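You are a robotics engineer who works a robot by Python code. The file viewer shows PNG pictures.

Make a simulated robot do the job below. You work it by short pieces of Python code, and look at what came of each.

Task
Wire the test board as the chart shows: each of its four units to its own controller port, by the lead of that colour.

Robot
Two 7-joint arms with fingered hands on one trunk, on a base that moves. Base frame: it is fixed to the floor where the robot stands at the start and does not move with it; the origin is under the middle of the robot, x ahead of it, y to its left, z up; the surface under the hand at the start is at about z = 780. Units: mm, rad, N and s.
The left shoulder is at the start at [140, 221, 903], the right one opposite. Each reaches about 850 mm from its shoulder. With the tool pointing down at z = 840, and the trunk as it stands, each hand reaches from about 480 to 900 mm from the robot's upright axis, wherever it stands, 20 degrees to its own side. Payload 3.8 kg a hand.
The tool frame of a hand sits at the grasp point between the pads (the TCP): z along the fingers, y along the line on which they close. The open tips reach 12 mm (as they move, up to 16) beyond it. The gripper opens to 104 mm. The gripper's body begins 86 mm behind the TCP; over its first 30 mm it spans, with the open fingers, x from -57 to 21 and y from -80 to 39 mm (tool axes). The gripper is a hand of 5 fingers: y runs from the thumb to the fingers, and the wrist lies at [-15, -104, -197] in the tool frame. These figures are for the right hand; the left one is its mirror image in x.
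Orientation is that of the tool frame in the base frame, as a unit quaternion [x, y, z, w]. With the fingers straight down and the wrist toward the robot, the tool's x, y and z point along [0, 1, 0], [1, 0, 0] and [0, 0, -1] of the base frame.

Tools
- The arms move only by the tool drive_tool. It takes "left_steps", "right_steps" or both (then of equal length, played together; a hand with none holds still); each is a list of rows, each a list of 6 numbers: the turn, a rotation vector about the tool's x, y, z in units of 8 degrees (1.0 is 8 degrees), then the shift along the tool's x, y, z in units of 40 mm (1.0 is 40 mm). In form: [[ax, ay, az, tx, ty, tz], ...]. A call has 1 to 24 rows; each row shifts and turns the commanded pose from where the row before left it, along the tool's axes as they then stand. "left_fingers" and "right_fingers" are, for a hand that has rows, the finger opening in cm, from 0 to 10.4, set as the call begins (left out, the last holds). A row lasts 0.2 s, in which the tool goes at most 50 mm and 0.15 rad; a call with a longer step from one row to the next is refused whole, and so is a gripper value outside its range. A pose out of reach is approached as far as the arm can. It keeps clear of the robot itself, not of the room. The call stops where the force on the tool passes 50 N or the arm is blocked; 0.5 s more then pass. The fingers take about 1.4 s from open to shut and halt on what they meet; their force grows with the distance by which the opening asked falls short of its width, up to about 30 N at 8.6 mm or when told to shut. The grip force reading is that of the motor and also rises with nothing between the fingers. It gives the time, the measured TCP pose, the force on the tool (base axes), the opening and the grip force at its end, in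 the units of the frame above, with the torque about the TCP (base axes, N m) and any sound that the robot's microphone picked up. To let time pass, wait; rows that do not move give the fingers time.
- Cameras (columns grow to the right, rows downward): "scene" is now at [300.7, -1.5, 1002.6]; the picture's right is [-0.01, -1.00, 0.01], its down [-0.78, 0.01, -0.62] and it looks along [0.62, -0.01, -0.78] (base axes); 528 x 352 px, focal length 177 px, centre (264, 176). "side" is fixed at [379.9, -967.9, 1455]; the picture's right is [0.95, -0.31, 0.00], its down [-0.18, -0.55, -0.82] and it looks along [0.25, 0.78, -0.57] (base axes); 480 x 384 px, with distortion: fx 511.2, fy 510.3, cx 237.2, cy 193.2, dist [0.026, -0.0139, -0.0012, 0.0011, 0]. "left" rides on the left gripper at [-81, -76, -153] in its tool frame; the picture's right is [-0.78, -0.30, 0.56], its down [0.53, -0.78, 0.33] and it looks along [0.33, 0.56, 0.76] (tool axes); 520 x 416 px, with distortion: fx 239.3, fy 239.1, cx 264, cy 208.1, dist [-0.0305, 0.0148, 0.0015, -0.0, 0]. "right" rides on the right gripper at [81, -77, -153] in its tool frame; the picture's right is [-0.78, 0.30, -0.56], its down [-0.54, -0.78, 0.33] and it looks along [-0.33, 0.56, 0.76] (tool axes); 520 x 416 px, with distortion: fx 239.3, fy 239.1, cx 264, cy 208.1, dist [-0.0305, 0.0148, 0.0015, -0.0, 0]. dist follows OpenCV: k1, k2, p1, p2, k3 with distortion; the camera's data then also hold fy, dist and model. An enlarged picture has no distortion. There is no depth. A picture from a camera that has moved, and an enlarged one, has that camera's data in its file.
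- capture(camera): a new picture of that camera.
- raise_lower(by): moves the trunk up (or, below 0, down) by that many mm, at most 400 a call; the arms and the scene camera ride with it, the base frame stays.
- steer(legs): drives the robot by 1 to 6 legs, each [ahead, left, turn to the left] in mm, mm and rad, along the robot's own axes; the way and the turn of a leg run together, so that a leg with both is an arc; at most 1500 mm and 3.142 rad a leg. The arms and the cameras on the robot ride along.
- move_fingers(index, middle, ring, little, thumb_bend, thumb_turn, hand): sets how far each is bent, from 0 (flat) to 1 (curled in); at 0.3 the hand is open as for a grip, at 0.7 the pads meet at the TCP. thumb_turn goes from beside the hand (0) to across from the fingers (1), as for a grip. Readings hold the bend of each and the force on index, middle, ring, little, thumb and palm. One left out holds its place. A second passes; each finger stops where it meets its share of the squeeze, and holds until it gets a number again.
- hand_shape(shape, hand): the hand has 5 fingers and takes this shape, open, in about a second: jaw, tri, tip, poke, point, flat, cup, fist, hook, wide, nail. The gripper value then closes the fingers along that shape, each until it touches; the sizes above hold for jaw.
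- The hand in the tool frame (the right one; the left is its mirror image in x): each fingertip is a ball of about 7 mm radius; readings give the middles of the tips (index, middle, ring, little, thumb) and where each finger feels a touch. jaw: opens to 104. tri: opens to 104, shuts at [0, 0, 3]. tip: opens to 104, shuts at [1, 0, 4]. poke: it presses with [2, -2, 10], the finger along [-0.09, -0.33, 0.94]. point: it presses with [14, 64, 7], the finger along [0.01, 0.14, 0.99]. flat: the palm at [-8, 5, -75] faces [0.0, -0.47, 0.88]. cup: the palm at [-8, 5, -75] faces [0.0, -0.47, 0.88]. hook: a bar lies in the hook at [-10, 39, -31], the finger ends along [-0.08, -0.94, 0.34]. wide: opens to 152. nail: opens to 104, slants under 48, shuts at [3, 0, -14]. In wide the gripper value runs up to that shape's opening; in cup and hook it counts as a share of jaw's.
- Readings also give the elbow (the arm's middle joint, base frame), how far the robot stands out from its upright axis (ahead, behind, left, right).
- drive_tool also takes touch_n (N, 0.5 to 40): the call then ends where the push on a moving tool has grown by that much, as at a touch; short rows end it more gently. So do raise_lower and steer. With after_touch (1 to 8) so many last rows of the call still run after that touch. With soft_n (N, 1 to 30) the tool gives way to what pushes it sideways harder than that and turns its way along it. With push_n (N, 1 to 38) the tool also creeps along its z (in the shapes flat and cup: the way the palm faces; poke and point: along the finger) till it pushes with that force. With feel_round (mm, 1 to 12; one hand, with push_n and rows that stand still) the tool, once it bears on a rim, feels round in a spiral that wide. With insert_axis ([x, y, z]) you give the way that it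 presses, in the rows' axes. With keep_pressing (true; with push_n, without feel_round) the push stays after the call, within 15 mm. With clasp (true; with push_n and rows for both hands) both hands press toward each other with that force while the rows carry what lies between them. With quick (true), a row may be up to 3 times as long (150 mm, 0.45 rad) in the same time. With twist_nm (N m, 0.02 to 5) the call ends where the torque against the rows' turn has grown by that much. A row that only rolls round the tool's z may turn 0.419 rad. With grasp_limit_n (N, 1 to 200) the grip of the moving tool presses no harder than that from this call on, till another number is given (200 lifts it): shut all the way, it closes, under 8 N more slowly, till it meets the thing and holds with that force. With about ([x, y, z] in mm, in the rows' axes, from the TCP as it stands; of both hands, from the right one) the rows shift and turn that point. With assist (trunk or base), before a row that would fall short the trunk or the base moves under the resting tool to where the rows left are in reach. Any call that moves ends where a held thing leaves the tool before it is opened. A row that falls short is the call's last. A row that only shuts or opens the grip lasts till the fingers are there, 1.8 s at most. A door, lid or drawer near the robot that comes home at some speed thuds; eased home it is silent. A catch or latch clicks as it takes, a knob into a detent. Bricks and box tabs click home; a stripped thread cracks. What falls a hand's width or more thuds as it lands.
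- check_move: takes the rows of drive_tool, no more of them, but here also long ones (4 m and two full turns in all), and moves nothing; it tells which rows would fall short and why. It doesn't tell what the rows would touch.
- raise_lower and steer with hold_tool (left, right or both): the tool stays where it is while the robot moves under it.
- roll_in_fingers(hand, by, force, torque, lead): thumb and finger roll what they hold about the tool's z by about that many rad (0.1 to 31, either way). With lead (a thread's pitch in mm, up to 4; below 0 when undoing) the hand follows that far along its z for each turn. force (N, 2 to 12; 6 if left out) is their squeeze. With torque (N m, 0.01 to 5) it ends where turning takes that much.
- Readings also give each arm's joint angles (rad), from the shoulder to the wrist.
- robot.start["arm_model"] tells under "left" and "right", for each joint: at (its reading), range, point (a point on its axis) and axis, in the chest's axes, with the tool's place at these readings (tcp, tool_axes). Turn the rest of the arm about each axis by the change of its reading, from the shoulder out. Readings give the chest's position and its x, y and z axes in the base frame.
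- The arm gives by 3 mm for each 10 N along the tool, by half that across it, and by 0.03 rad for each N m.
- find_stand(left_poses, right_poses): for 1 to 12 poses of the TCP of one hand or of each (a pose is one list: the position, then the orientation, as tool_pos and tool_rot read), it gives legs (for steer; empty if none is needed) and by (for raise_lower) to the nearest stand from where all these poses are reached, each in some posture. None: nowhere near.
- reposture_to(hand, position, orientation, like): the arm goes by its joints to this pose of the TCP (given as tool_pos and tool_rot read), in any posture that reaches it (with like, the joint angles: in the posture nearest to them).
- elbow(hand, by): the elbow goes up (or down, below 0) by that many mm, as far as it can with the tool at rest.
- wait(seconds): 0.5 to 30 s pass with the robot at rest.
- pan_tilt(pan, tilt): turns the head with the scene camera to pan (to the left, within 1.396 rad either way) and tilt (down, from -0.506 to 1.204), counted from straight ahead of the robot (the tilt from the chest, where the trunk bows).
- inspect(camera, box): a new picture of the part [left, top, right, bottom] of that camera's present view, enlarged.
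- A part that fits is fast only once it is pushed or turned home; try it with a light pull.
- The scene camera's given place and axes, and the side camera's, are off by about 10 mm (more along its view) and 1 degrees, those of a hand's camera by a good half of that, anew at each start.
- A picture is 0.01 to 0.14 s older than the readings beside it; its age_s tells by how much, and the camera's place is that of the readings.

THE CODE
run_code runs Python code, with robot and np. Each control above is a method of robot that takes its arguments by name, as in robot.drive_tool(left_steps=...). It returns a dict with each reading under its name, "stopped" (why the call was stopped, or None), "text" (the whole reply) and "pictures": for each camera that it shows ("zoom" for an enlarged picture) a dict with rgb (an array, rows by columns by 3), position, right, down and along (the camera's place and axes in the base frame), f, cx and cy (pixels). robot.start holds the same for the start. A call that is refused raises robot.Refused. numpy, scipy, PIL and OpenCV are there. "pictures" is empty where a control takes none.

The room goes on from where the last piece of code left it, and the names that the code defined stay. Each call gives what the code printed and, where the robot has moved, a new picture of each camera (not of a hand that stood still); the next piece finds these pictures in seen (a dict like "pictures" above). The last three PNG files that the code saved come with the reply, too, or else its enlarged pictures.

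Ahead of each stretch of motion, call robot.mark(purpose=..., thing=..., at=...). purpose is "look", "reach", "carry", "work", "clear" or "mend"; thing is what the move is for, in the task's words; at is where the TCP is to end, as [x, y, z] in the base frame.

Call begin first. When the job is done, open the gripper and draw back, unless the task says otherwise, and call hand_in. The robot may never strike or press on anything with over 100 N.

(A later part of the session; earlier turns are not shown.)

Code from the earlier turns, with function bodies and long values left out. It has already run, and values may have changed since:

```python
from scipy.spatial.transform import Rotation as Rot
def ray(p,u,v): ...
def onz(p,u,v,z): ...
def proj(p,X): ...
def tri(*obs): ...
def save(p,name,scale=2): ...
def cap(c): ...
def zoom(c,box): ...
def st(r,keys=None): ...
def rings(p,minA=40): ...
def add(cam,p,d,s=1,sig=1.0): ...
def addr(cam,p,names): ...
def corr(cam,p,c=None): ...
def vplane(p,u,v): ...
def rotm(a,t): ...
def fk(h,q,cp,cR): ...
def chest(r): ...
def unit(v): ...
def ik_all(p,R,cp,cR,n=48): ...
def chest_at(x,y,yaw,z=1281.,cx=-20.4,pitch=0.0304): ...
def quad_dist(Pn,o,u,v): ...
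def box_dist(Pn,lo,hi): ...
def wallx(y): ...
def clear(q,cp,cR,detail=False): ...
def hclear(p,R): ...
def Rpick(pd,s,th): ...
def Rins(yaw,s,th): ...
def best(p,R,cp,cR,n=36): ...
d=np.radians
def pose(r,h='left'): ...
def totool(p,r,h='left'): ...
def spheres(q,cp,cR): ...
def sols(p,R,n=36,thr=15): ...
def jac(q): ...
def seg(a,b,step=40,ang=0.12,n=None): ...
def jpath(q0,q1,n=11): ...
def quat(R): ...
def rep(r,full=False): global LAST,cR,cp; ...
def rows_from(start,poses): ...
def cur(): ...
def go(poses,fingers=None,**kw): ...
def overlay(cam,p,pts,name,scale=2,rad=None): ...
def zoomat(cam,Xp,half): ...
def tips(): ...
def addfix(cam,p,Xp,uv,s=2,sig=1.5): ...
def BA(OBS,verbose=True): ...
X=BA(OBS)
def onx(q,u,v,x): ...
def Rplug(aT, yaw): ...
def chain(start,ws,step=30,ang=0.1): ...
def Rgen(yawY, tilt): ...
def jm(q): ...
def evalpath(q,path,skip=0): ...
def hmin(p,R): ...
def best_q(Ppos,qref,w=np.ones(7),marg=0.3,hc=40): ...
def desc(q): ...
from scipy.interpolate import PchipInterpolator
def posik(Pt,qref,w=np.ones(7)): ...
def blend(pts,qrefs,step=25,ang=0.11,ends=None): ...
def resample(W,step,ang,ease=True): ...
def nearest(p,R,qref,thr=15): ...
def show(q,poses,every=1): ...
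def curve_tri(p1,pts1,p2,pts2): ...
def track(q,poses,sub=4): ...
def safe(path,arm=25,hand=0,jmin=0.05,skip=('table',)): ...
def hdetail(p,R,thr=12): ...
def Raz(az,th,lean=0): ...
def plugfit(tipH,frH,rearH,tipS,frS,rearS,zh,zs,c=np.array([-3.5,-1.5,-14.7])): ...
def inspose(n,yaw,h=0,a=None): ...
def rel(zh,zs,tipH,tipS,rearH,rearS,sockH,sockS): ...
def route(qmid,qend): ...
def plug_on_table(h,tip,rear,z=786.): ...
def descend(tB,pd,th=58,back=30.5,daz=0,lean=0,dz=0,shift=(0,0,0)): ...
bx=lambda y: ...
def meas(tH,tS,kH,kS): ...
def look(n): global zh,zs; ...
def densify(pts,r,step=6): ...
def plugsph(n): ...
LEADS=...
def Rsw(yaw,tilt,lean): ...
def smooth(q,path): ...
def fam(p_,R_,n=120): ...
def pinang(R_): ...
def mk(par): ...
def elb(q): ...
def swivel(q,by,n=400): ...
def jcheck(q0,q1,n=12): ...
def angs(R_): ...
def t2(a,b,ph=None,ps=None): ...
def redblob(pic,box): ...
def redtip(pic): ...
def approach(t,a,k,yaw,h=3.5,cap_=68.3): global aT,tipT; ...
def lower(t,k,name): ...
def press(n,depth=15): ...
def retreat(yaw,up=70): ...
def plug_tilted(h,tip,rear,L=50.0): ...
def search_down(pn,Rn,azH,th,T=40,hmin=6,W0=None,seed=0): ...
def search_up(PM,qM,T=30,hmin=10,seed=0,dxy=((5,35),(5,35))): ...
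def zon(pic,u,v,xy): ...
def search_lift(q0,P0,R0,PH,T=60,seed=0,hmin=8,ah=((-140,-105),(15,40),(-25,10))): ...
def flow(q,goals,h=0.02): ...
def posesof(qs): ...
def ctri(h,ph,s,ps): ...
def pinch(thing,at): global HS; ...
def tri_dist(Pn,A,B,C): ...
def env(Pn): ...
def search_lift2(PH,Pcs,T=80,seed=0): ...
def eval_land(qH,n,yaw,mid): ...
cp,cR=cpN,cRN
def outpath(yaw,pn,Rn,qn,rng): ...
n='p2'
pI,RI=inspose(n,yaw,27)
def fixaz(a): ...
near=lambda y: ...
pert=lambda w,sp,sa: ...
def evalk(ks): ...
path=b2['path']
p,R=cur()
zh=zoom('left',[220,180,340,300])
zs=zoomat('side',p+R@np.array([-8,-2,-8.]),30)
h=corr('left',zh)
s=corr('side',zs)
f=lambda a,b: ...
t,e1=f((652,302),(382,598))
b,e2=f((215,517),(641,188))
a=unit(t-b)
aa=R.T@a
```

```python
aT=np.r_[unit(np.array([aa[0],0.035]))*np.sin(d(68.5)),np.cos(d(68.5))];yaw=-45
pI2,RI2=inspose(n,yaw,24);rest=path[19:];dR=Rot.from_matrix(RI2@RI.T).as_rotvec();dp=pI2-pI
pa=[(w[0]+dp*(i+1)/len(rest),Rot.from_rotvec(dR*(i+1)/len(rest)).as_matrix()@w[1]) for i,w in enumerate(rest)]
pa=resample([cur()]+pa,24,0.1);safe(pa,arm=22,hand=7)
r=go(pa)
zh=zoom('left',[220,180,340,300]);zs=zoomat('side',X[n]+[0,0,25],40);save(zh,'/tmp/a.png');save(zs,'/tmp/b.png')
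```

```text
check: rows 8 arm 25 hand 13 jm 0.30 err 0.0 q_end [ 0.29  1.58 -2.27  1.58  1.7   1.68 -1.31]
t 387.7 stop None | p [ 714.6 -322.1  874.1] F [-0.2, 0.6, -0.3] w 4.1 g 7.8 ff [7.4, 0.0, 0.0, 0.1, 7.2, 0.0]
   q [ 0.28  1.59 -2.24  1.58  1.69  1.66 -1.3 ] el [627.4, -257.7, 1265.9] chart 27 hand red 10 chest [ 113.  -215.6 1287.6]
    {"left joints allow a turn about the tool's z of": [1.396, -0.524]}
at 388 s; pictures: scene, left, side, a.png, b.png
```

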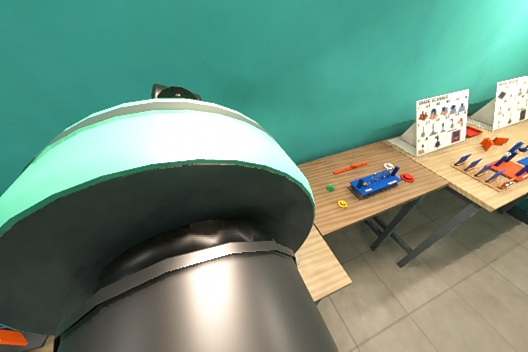

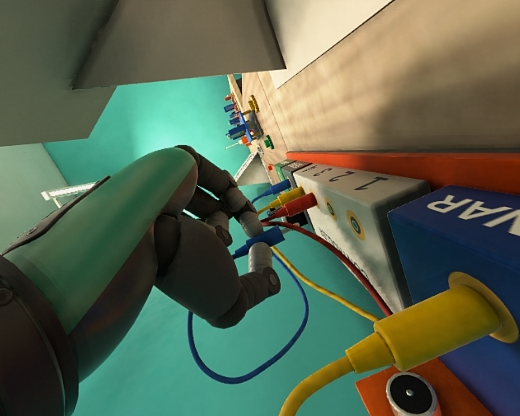

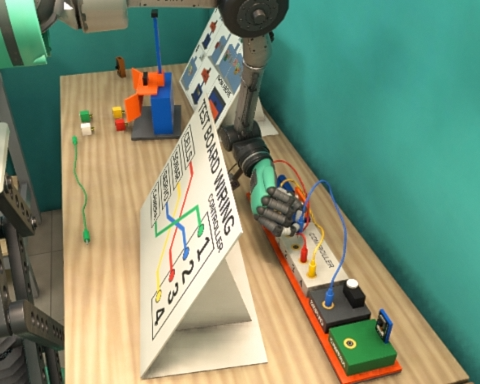

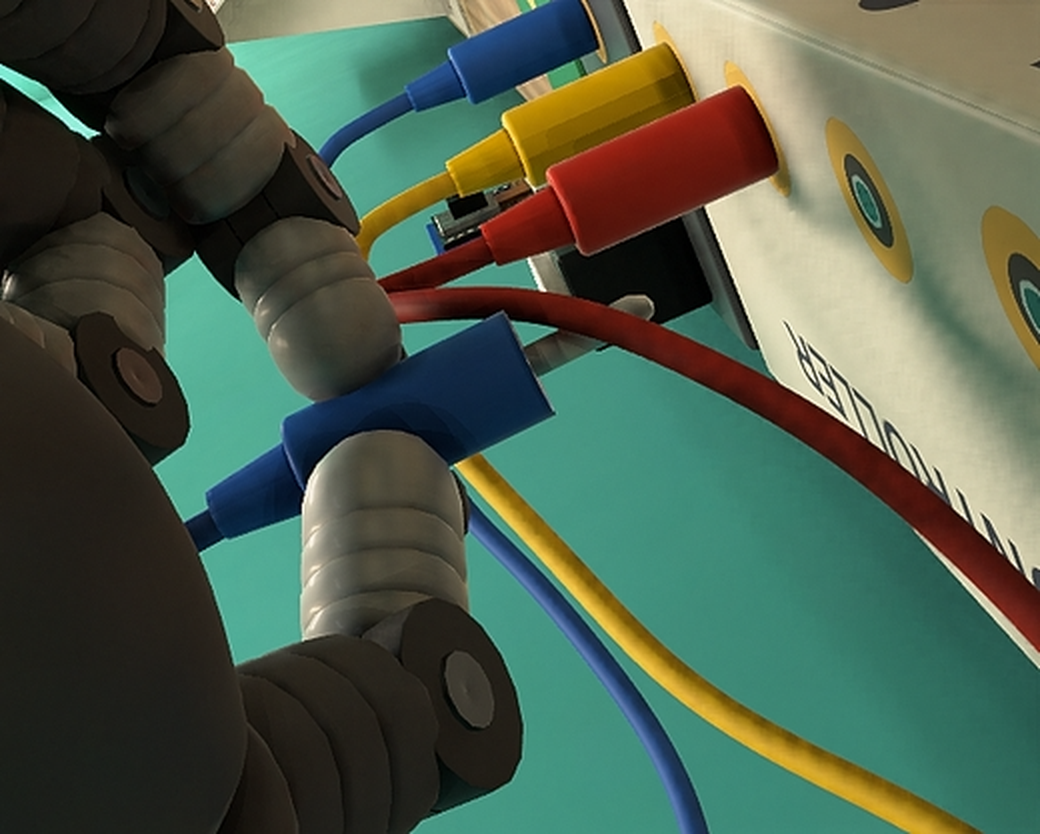

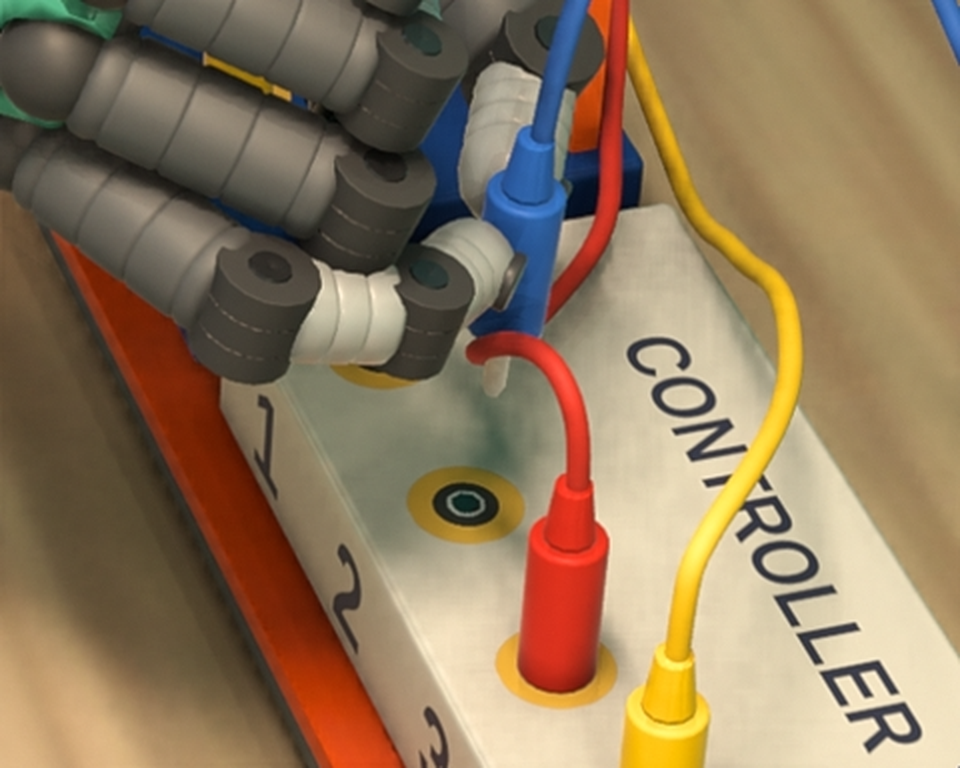

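```python
print(LEADS['red'][10:24].round())
h=corr('left',zh);s=corr('side',zs)
t,a,k=rel(zh,zs,(652,306),(492,395),(215,519),(535,137),(868,200),(465,504))
p,R=cur();up_=[(p+[0.5*i,0,6.5*i],R) for i in range(1,6)];safe(up_,arm=20,hand=5)
robot.mark(purpose='mend',thing="red cord caught under the blue plug's pin",at=[float(v) for v in up_[-1][0]])
r=go(up_)
zh=zoom('left',[220,160,380,300]);zs=zoomat('side',X[n]+[0,0,35],45);save(zh,'/tmp/a.png');save(zs,'/tmp/b.png')
```

```text
[[ 705. -348.  857.    2.]
 [ 705. -347.  864.    2.]
 [ 706. -346.  869.    2.]
 [ 708. -343.  873.    2.]
 [ 711. -339.  877.    2.]
 [ 715. -334.  879.    2.]
 [ 718. -329.  879.    2.]
 [ 721. -324.  879.    2.]
 [ 725. -319.  879.    2.]
 [ 728. -314.  878.    2.]
 [ 731. -309.  878.    2.]
 [ 734. -304.  876.    2.]
 [ 737. -299.  874.    2.]
 [ 740. -294.  872.    2.]]
tip [ 708.94 -312.55  843.39] [0.8, 0.8] sock [ 707.16 -310.    819.68] [0.6, 0.6] rear [0.7, 0.7] len 50.0
tip-sock [ 1.79 -2.55 23.71] axis [-0.05  0.03 -1.  ] tilt 3.3 aT [-0.94  0.06  0.32] theta 71.1 tipT [-32.58  -1.54   1.55]
check: rows 5 arm 28 hand 13 jm 0.34 err 0.0 q_end [ 0.29  1.72 -2.21  1.67  1.61  1.62 -1.3 ]
t 389.2 stop None | p [ 716.5 -321.6  907.7] F [0.5, -0.8, -0.2] w 4.1 g 8.0 ff [7.7, 0.0, 0.0, 0.0, 7.1, 0.0]
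   q [ 0.28  1.72 -2.21  1.68  1.61  1.62 -1.3 ] el [625.6, -250.3, 1301.3] chart 25 hand chart 27 chest [ 112.8 -215.6 1287.6]
    {"left joints allow a turn about the tool's z of": [1.396, -0.524]}
at 389 s; pictures: scene, left, side, a.png, b.png
```

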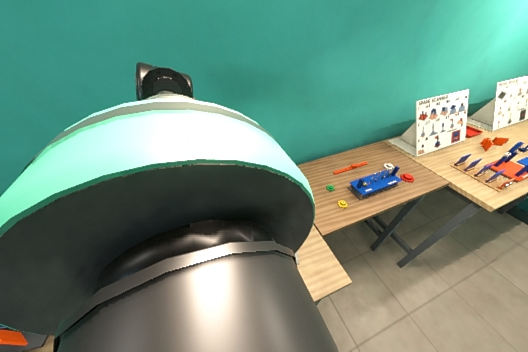

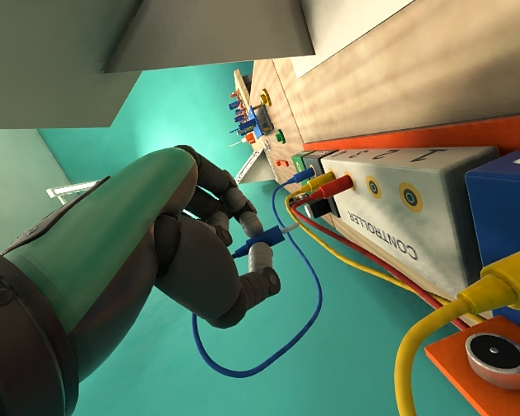

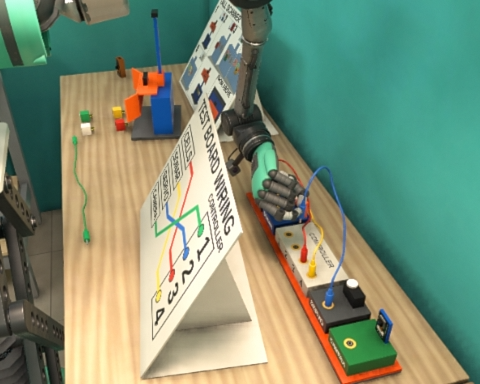

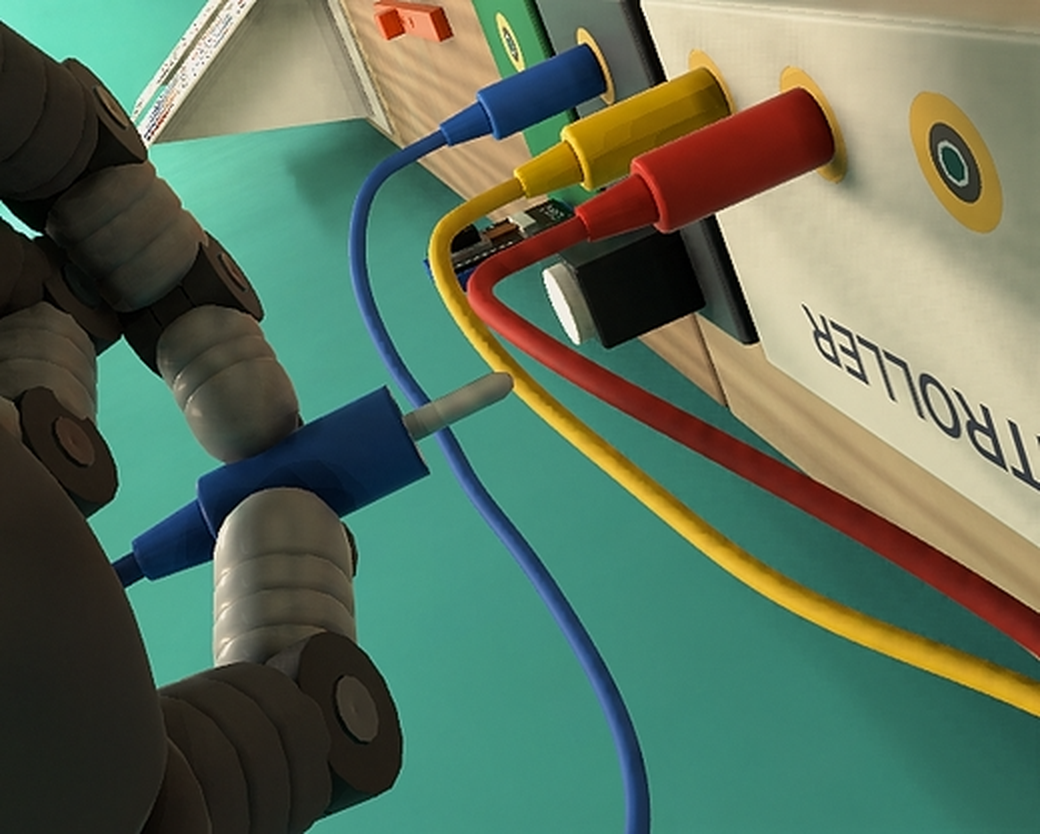

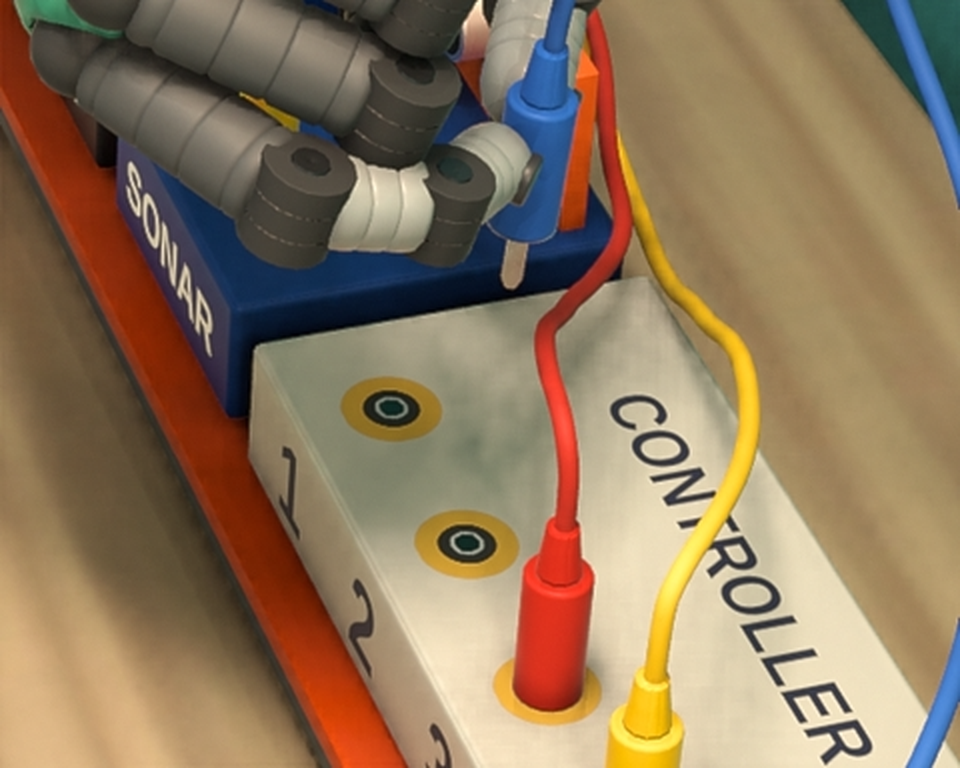

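```python
h=corr('left',zh);s=corr('side',zs)
def curve3(h,PH_,s,PS_):
    PS_=np.array(PS_,float);ss=np.r_[0,np.cumsum(np.linalg.norm(np.diff(PS_,axis=0),axis=1))];S=PchipInterpolator(ss,PS_)(np.arange(0,ss[-1],2.));out=[];j0=0
    for a in PH_:
        c=[tri((h,a[0]/2-.25,a[1]/2-.25),(s,b[0]/2-.25,b[1]/2-.25)) for b in S];e=np.array([sum(x[1]) for x in c])
        loc=[j for j in range(len(e)) if e[j]<3 and e[j]<=e[max(j-6,0):j+7].min()]
        print(a,[(S[j].round(),c[j][0].round(1),round(e[j],1)) for j in loc]);out.append([c[j][0] for j in loc])
    return out
o_=curve3(h,[(583,228),(520,255),(482,290),(490,315),(540,350),(650,412),(780,482),(900,550),(1040,640)],s,[(566,525),(568,470),(562,410),(546,355),(550,322),(580,290),(612,255),(622,215),(612,160),(603,80),(595,20)])
t,a,k=rel(zh,zs,(513,381),(510,289),(143,559),(553,50),(954,162),(467,543))
```

```text
(583, 228) [(array([567., 515.]), array([ 705.5, -347.9,  857.2]), np.float64(0.0))]
(520, 255) [(array([568., 467.]), array([ 705.2, -347.2,  867. ]), np.float64(0.0))]
(482, 290) [(array([562., 409.]), array([ 706.2, -341.5,  874.5]), np.float64(0.0))]
(490, 315) [(array([549., 371.]), array([ 707.6, -333. ,  875.7]), np.float64(0.0))]
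(540, 350) [(array([546., 345.]), array([ 711.7, -323.4,  872.6]), np.float64(0.0))]
(650, 412) [(array([551., 320.]), array([ 719.5, -309.1,  865.2]), np.float64(0.2)), (array([551., 319.]), array([ 719.6, -309. ,  865.3]), np.float64(0.2))]
(780, 482) [(array([564., 304.]), array([ 728.3, -296.8,  857.1]), np.float64(0.0))]
(900, 550) [(array([577., 293.]), array([ 735.8, -287.1,  850.4]), np.float64(0.2)), (array([579., 291.]), array([ 735.9, -287.1,  850.5]), np.float64(0.2))]
(1040, 640) [(array([595., 276.]), array([ 744.6, -276.5,  844.1]), np.float64(0.0))]
tip [ 709.97 -312.84  877.79] [0.8, 0.8] sock [ 706.7  -311.25  820.92] [0.6, 0.6] rear [0.2, 0.2] len 49.6
tip-sock [ 3.27 -1.59 56.87] axis [-0.06  0.03 -1.  ] tilt 3.7 aT [-0.95  0.05  0.32] theta 71.6 tipT [-31.82  -0.4    1.19]
at 389 s; pictures: none, as the robot has not moved
```

```python
red_new=densify([[705.5,-347.9,857.2],[705.2,-347.2,867],[706.2,-341.5,874.5],[707.6,-333,875.7],[711.7,-323.4,872.6],[719.5,-309.1,865.2],[728.3,-296.8,857.1],[735.8,-287.1,850.4],[744.6,-276.5,844.1]],2)
red_old=LEADS['red'].copy();LEADS['red']=np.r_[red_old[:10],red_new,red_old[10:][red_old[10:,1]>-250]]
pa=approach(t,a,k,-45,cap_=69.0);pe,Re=pa[-1];p,R=cur()
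path=resample([(p,R)]+chain((p,R),[(pe+[-2.5,1.5,46],Re),(pe+[-2.8,1.5,28],Re),(pe+[-1,0.5,12],Re),(pe,Re)],step=3),7,0.04)
safe(path,arm=17,hand=0,skip=('table','red'))
robot.mark(purpose='carry',thing="blue lead's second plug to port 2",at=[float(v) for v in pe])
r=go(path);look(n)
save(zoom('left',[220,160,380,300]),'/tmp/c.png')
```

```text
deep {'gusset': 23, 'table': 9, 'board': 8, 'parts': 32, 'yellow': 20, 'red': 6}
arm 24 [ 0.24  1.43 -2.25  1.44  1.8   1.7  -1.31]
check: rows 10 arm 22 hand 23 jm 0.32 err 0.0 q_end [ 0.26  1.51 -2.25  1.52  1.75  1.68 -1.32]
t 391.6 stop None | p [ 712.5 -320.3  852.3] F [0.7, 1.2, -0.2] w 4.0 g 7.7 ff [7.1, 0.0, 0.0, 0.0, 6.9, 0.0]
   q [ 0.24  1.5  -2.24  1.51  1.77  1.7  -1.33] el [622.1, -263.4, 1239.0] chart 26 hand red 5 chest [ 113.  -215.7 1287.6]
    {"left joints allow a turn about the tool's z of": [1.396, -3.316]}
at 392 s; pictures: scene, left, side, a.png, b.png, c.png
```

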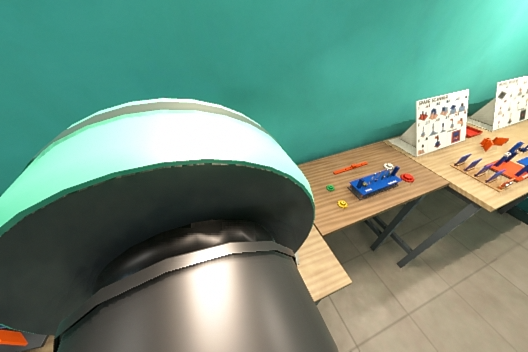

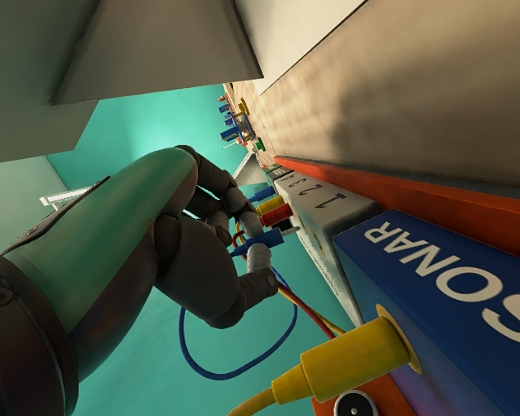

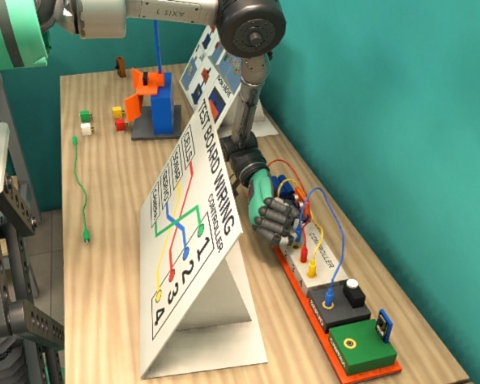

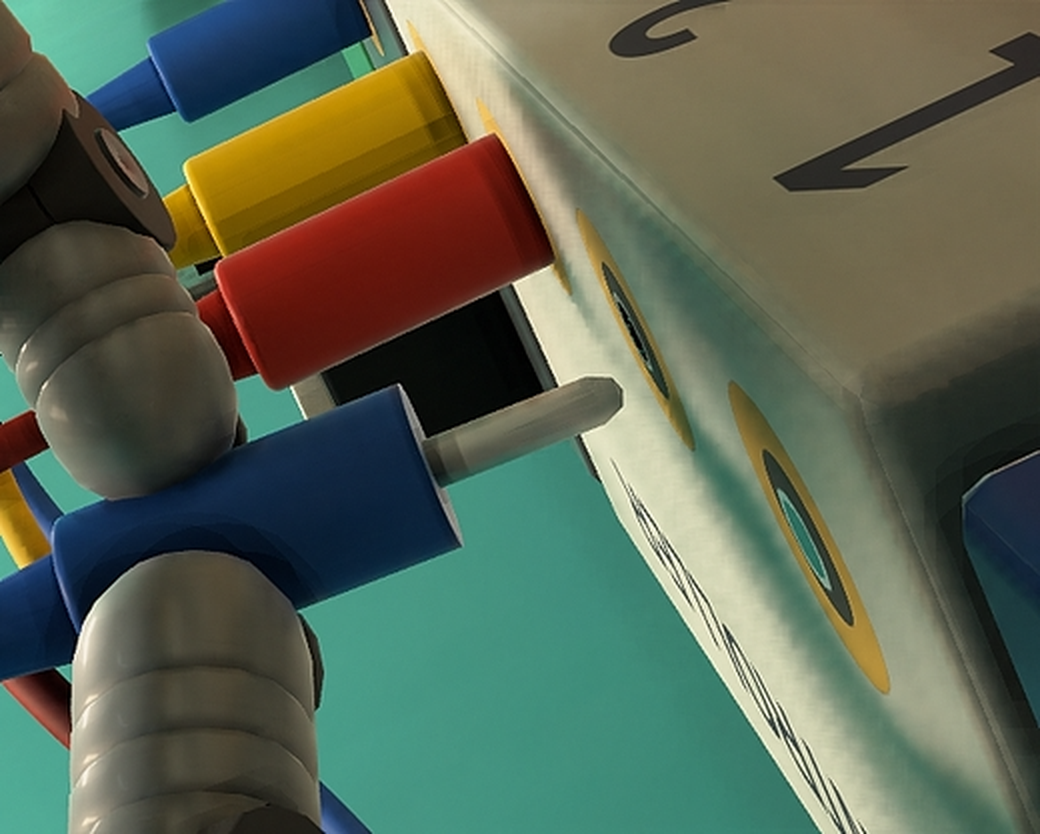

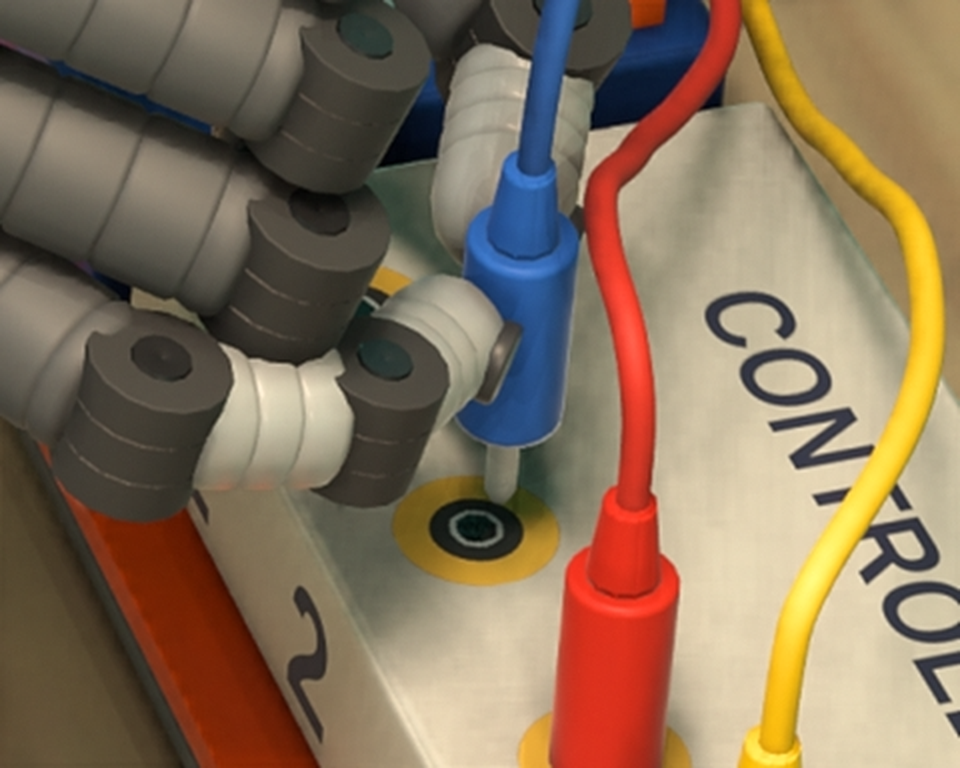

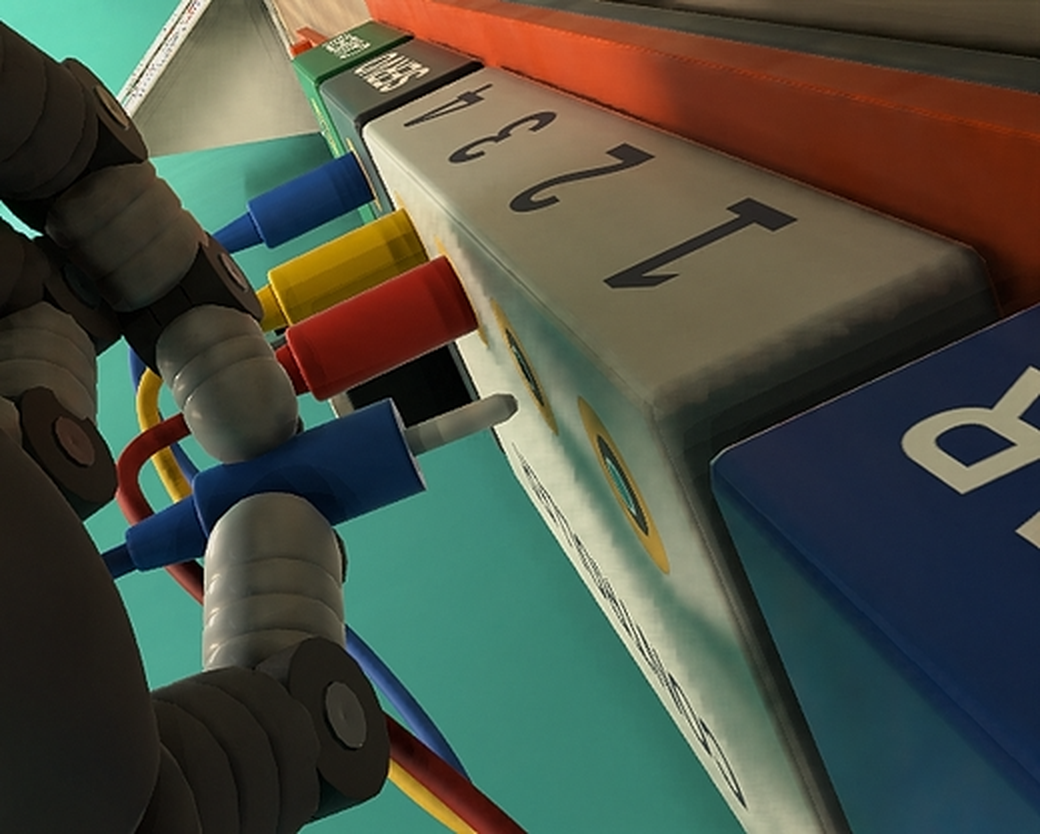

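```python
t,k=meas((622,392),(501,503),(634,330),(476,528))
zh2=zoom('left',[220,180,340,300]);save(zh2,'/tmp/a.png')
```

```text
[ 710.39 -308.93  821.56] [ 707.16 -309.59  819.18] tip-sock [3.23 0.66 2.38] [0.4, 0.4] [0.2, 0.2]
at 392 s; pictures: a.png
```

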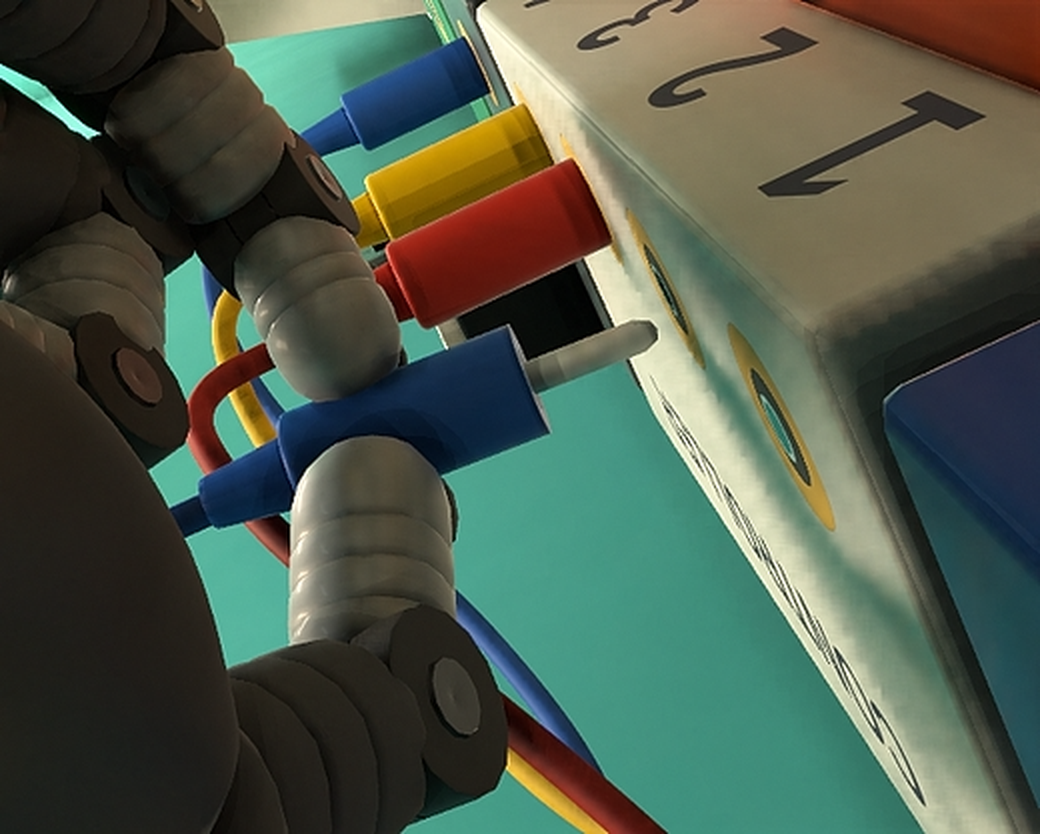

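```python
t,a,k=rel(zh2,zs,(657,332),(501,503),(207,503),(531,167),(666,290),(476,528));print(tips())
```

```text
tip [ 710.46 -308.88  821.57] [0.5, 0.5] sock [ 707.23 -309.48  819.1 ] [0.2, 0.2] rear [0.1, 0.1] len 50.2
tip-sock [3.23 0.61 2.47] axis [ 0.04  0.08 -1.  ] tilt 5.2 aT [-0.94 -0.03  0.33] theta 70.8 tipT [-32.4   -4.99   2.11]
{'idx': array([ 697.86, -315.66,  853.02]), 'mid': array([ 675.21, -283.8 ,  880.89]), 'ring': array([ 675.93, -282.23,  898.44]), 'lit': array([ 675.75, -281.73,  912.23]), 'thumb': array([ 710.84, -300.32,  856.41])}
at 392 s; pictures: none, as the robot has not moved
```

```python
p,R=cur();a_=R@unit(np.array([-0.94,-0.012,0.33]))
pa=approach(t,a_,k,-45,h=2.8,cap_=68.3);print(len(pa));r=go(pa+[pa[-1]]);look(n)
```

```text
deep {'gusset': 24, 'table': 5, 'board': 9, 'parts': 32, 'yellow': 17, 'red': 8}
arm 26 [ 0.21  1.4  -2.24  1.41  1.81  1.75 -1.24]
2
t 392.3 stop None | p [ 711.8 -318.8  852.3] F [1.2, -0.5, 0.1] w 4.3 g 7.3 ff [7.1, 0.0, 0.1, 0.0, 6.7, 0.1]
   q [ 0.23  1.47 -2.24  1.48  1.76  1.74 -1.25] el [619.5, -259.9, 1229.4] chart 27 hand red 5 chest [ 113.  -215.7 1287.6]
    {"left joints allow a turn about the tool's z of": [1.396, -3.142]}
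at 392 s; pictures: scene, left, side, a.png, b.png
```

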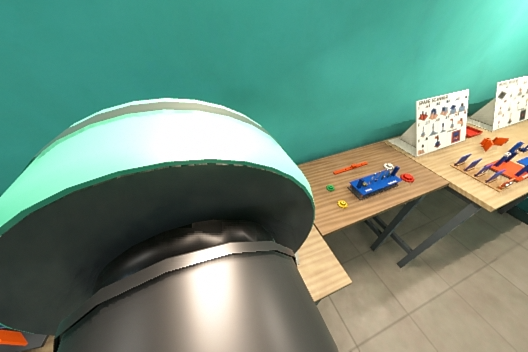

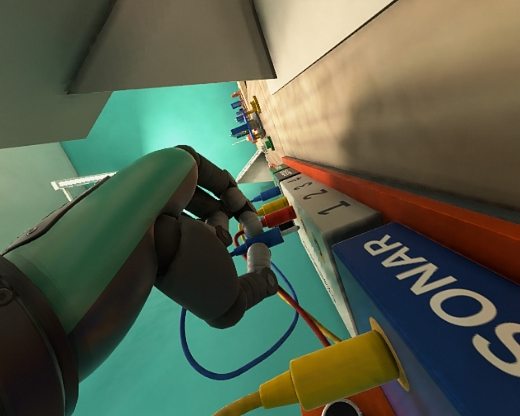

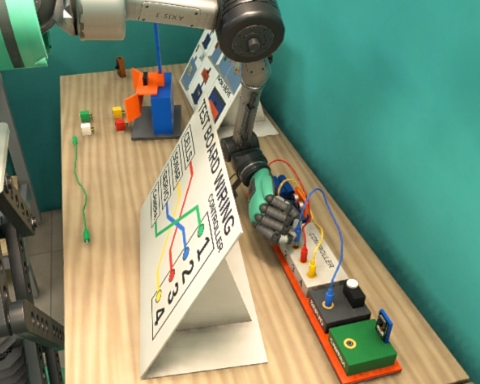

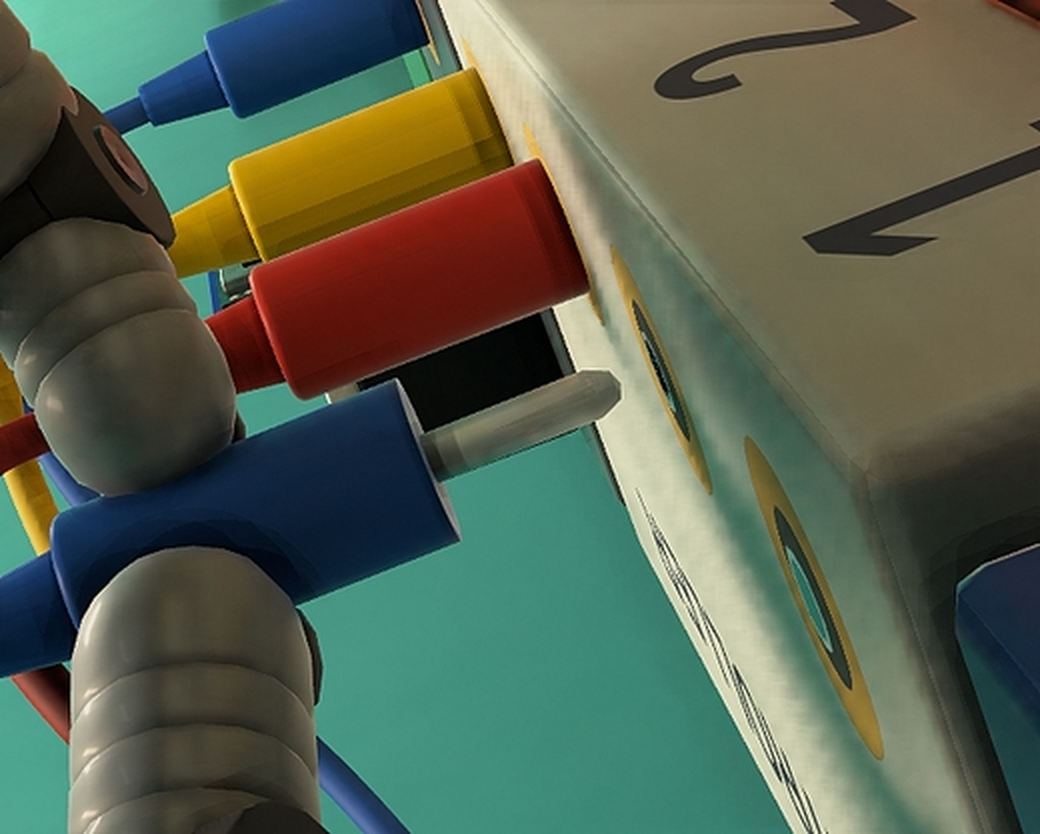

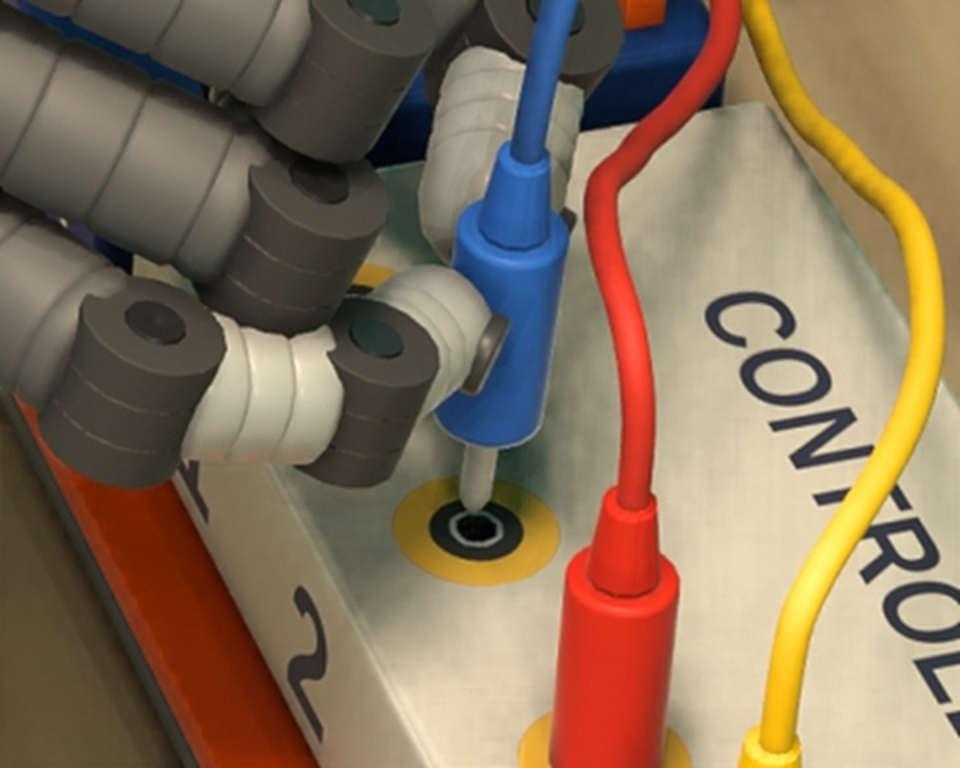

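```python
t,k=meas((620,386),(475,510),(661,369),(476,529))
r=lower(t,k,"blue lead's second plug into port 2");look(n)
```

```text
[ 707.18 -309.09  821.48] [ 707.3  -309.23  818.63] tip-sock [-0.12  0.13  2.84] [0.4, 0.4] [0.2, 0.2]
t 394.5 stop stopped in row 8 (left hand): the force on the tool changed by as much as was asked; the commanded pose now lies on the row's line, as far along as the tool got | p [ 709.7 -319.9  844.1] F [0.9, 0.3, 0.7] w 3.0 g 12.3 ff [11.0, 0.0, 0.0, 0.0, 10.5, 0.1]
   q [ 0.11  1.45 -2.11  1.45  1.76  1.73 -1.25] el [617.9, -261.7, 1226.0] chart 25 hand red 6 chest [ 113.4 -215.9 1286.3]
    {"left joints allow a turn about the tool's z of": [1.396, -3.142], 'stopped in row 8 (left hand)': "the force on the tool changed by as much as was asked; the commanded pose now lies on the row's line, as far along as the tool got"}
at 394 s; pictures: scene, left, side, a.png, b.png
```

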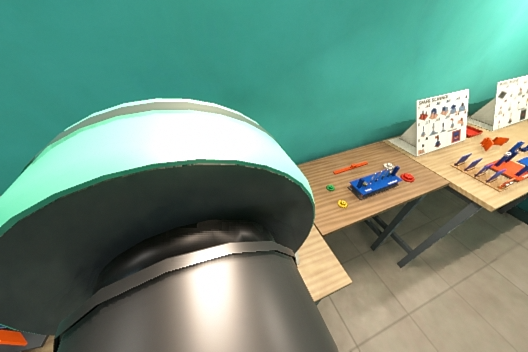

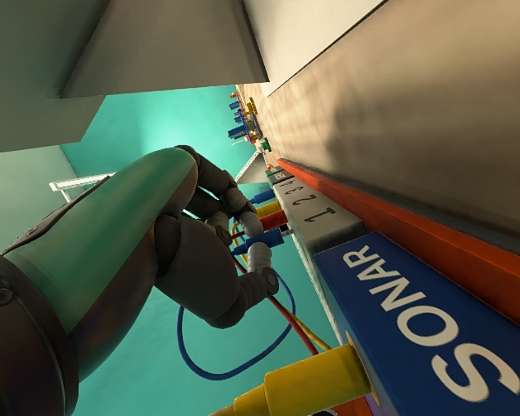

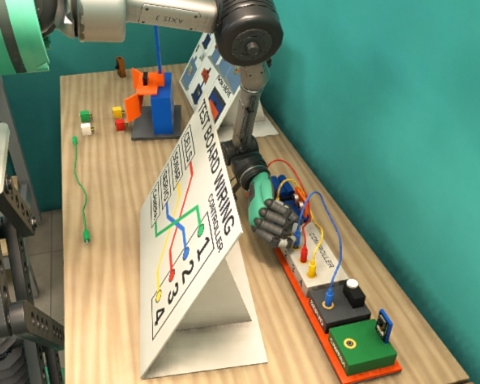

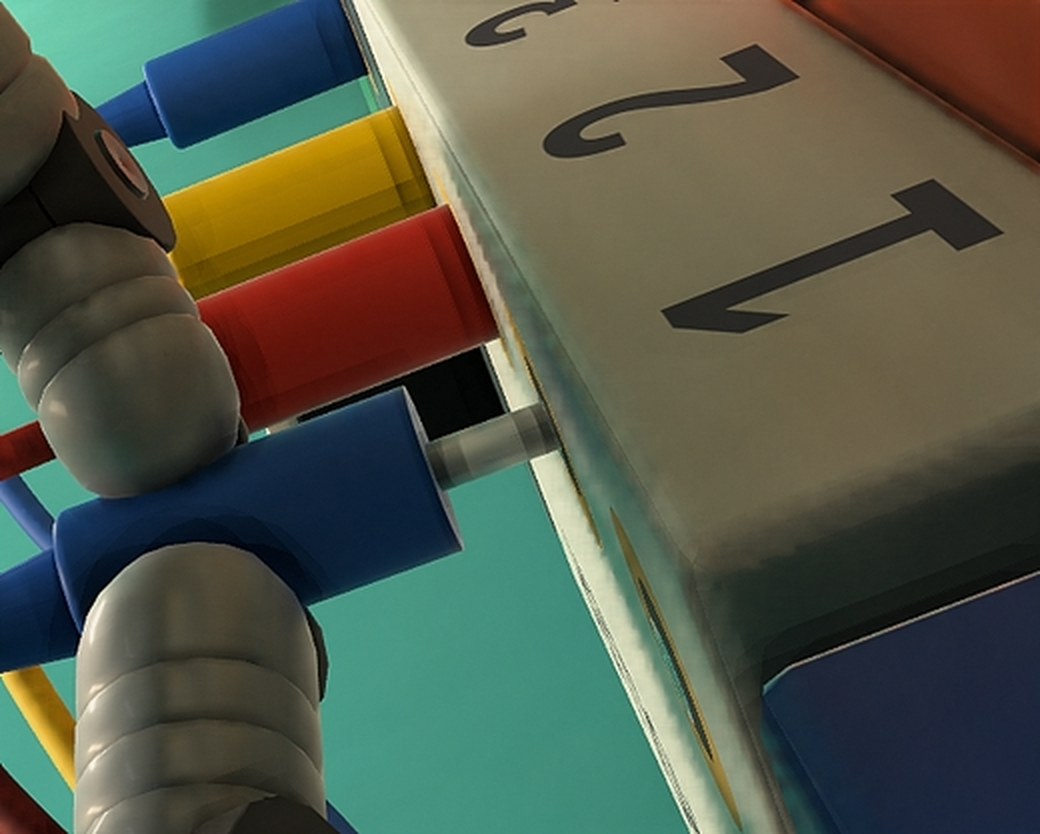

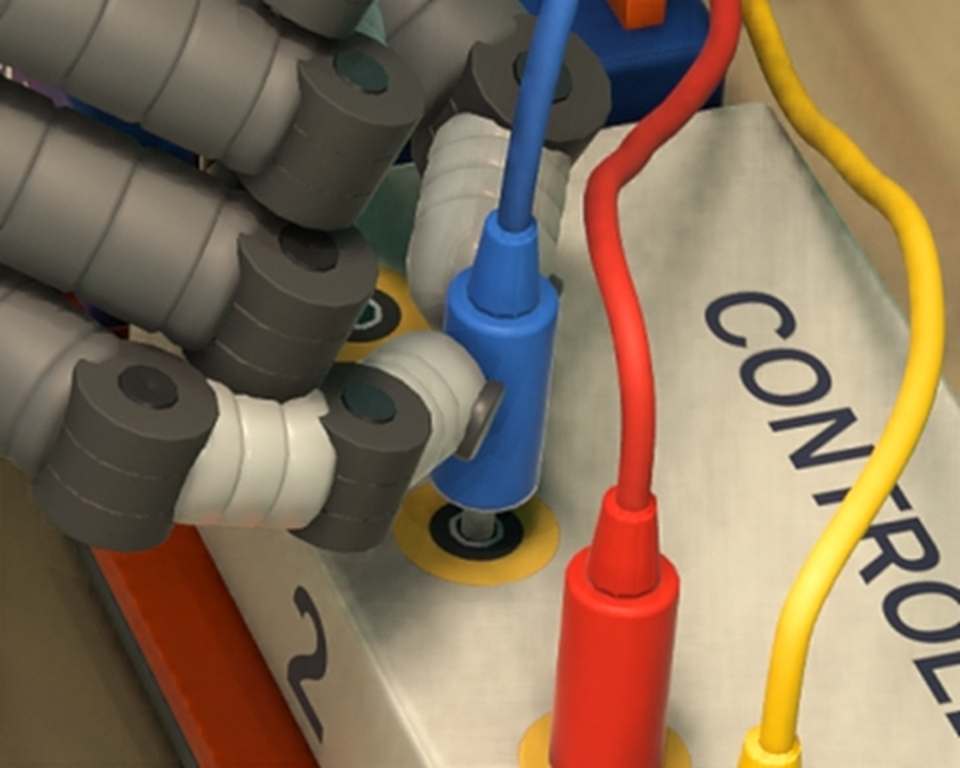

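```python
r=press(n,14)
```

```text
t 396.1 stop None | p [ 710.  -319.6  833.9] F [0.6, 2.8, 9.6] w 3.0 g 16.8 ff [16.1, 0.1, 0.0, 0.1, 17.2, 0.0]
   q [ 0.09  1.41 -2.1   1.41  1.78  1.74 -1.25] el [617.1, -261.7, 1212.4] chart 24 hand table 4 chest [ 112.4 -215.2 1286.1]
    {"left joints allow a turn about the tool's z of": [1.396, -3.316], 'heard': 'snap'}
t 397.4 stop None | p [ 711.2 -319.1  835.3] F [0.7, 0.8, 1.1] w 2.7 g 8.3 ff [7.5, 0.0, 0.1, 0.0, 8.6, 0.1]
   q [ 0.09  1.42 -2.1   1.42  1.78  1.73 -1.25] el [618.1, -261.6, 1214.5] chart 25 hand table 5 chest [ 114.3 -215.4 1286.6]
    {"left joints allow a turn about the tool's z of": [1.396, -3.316]}
at 397 s; pictures: scene, left, side, a.png, b.png
```

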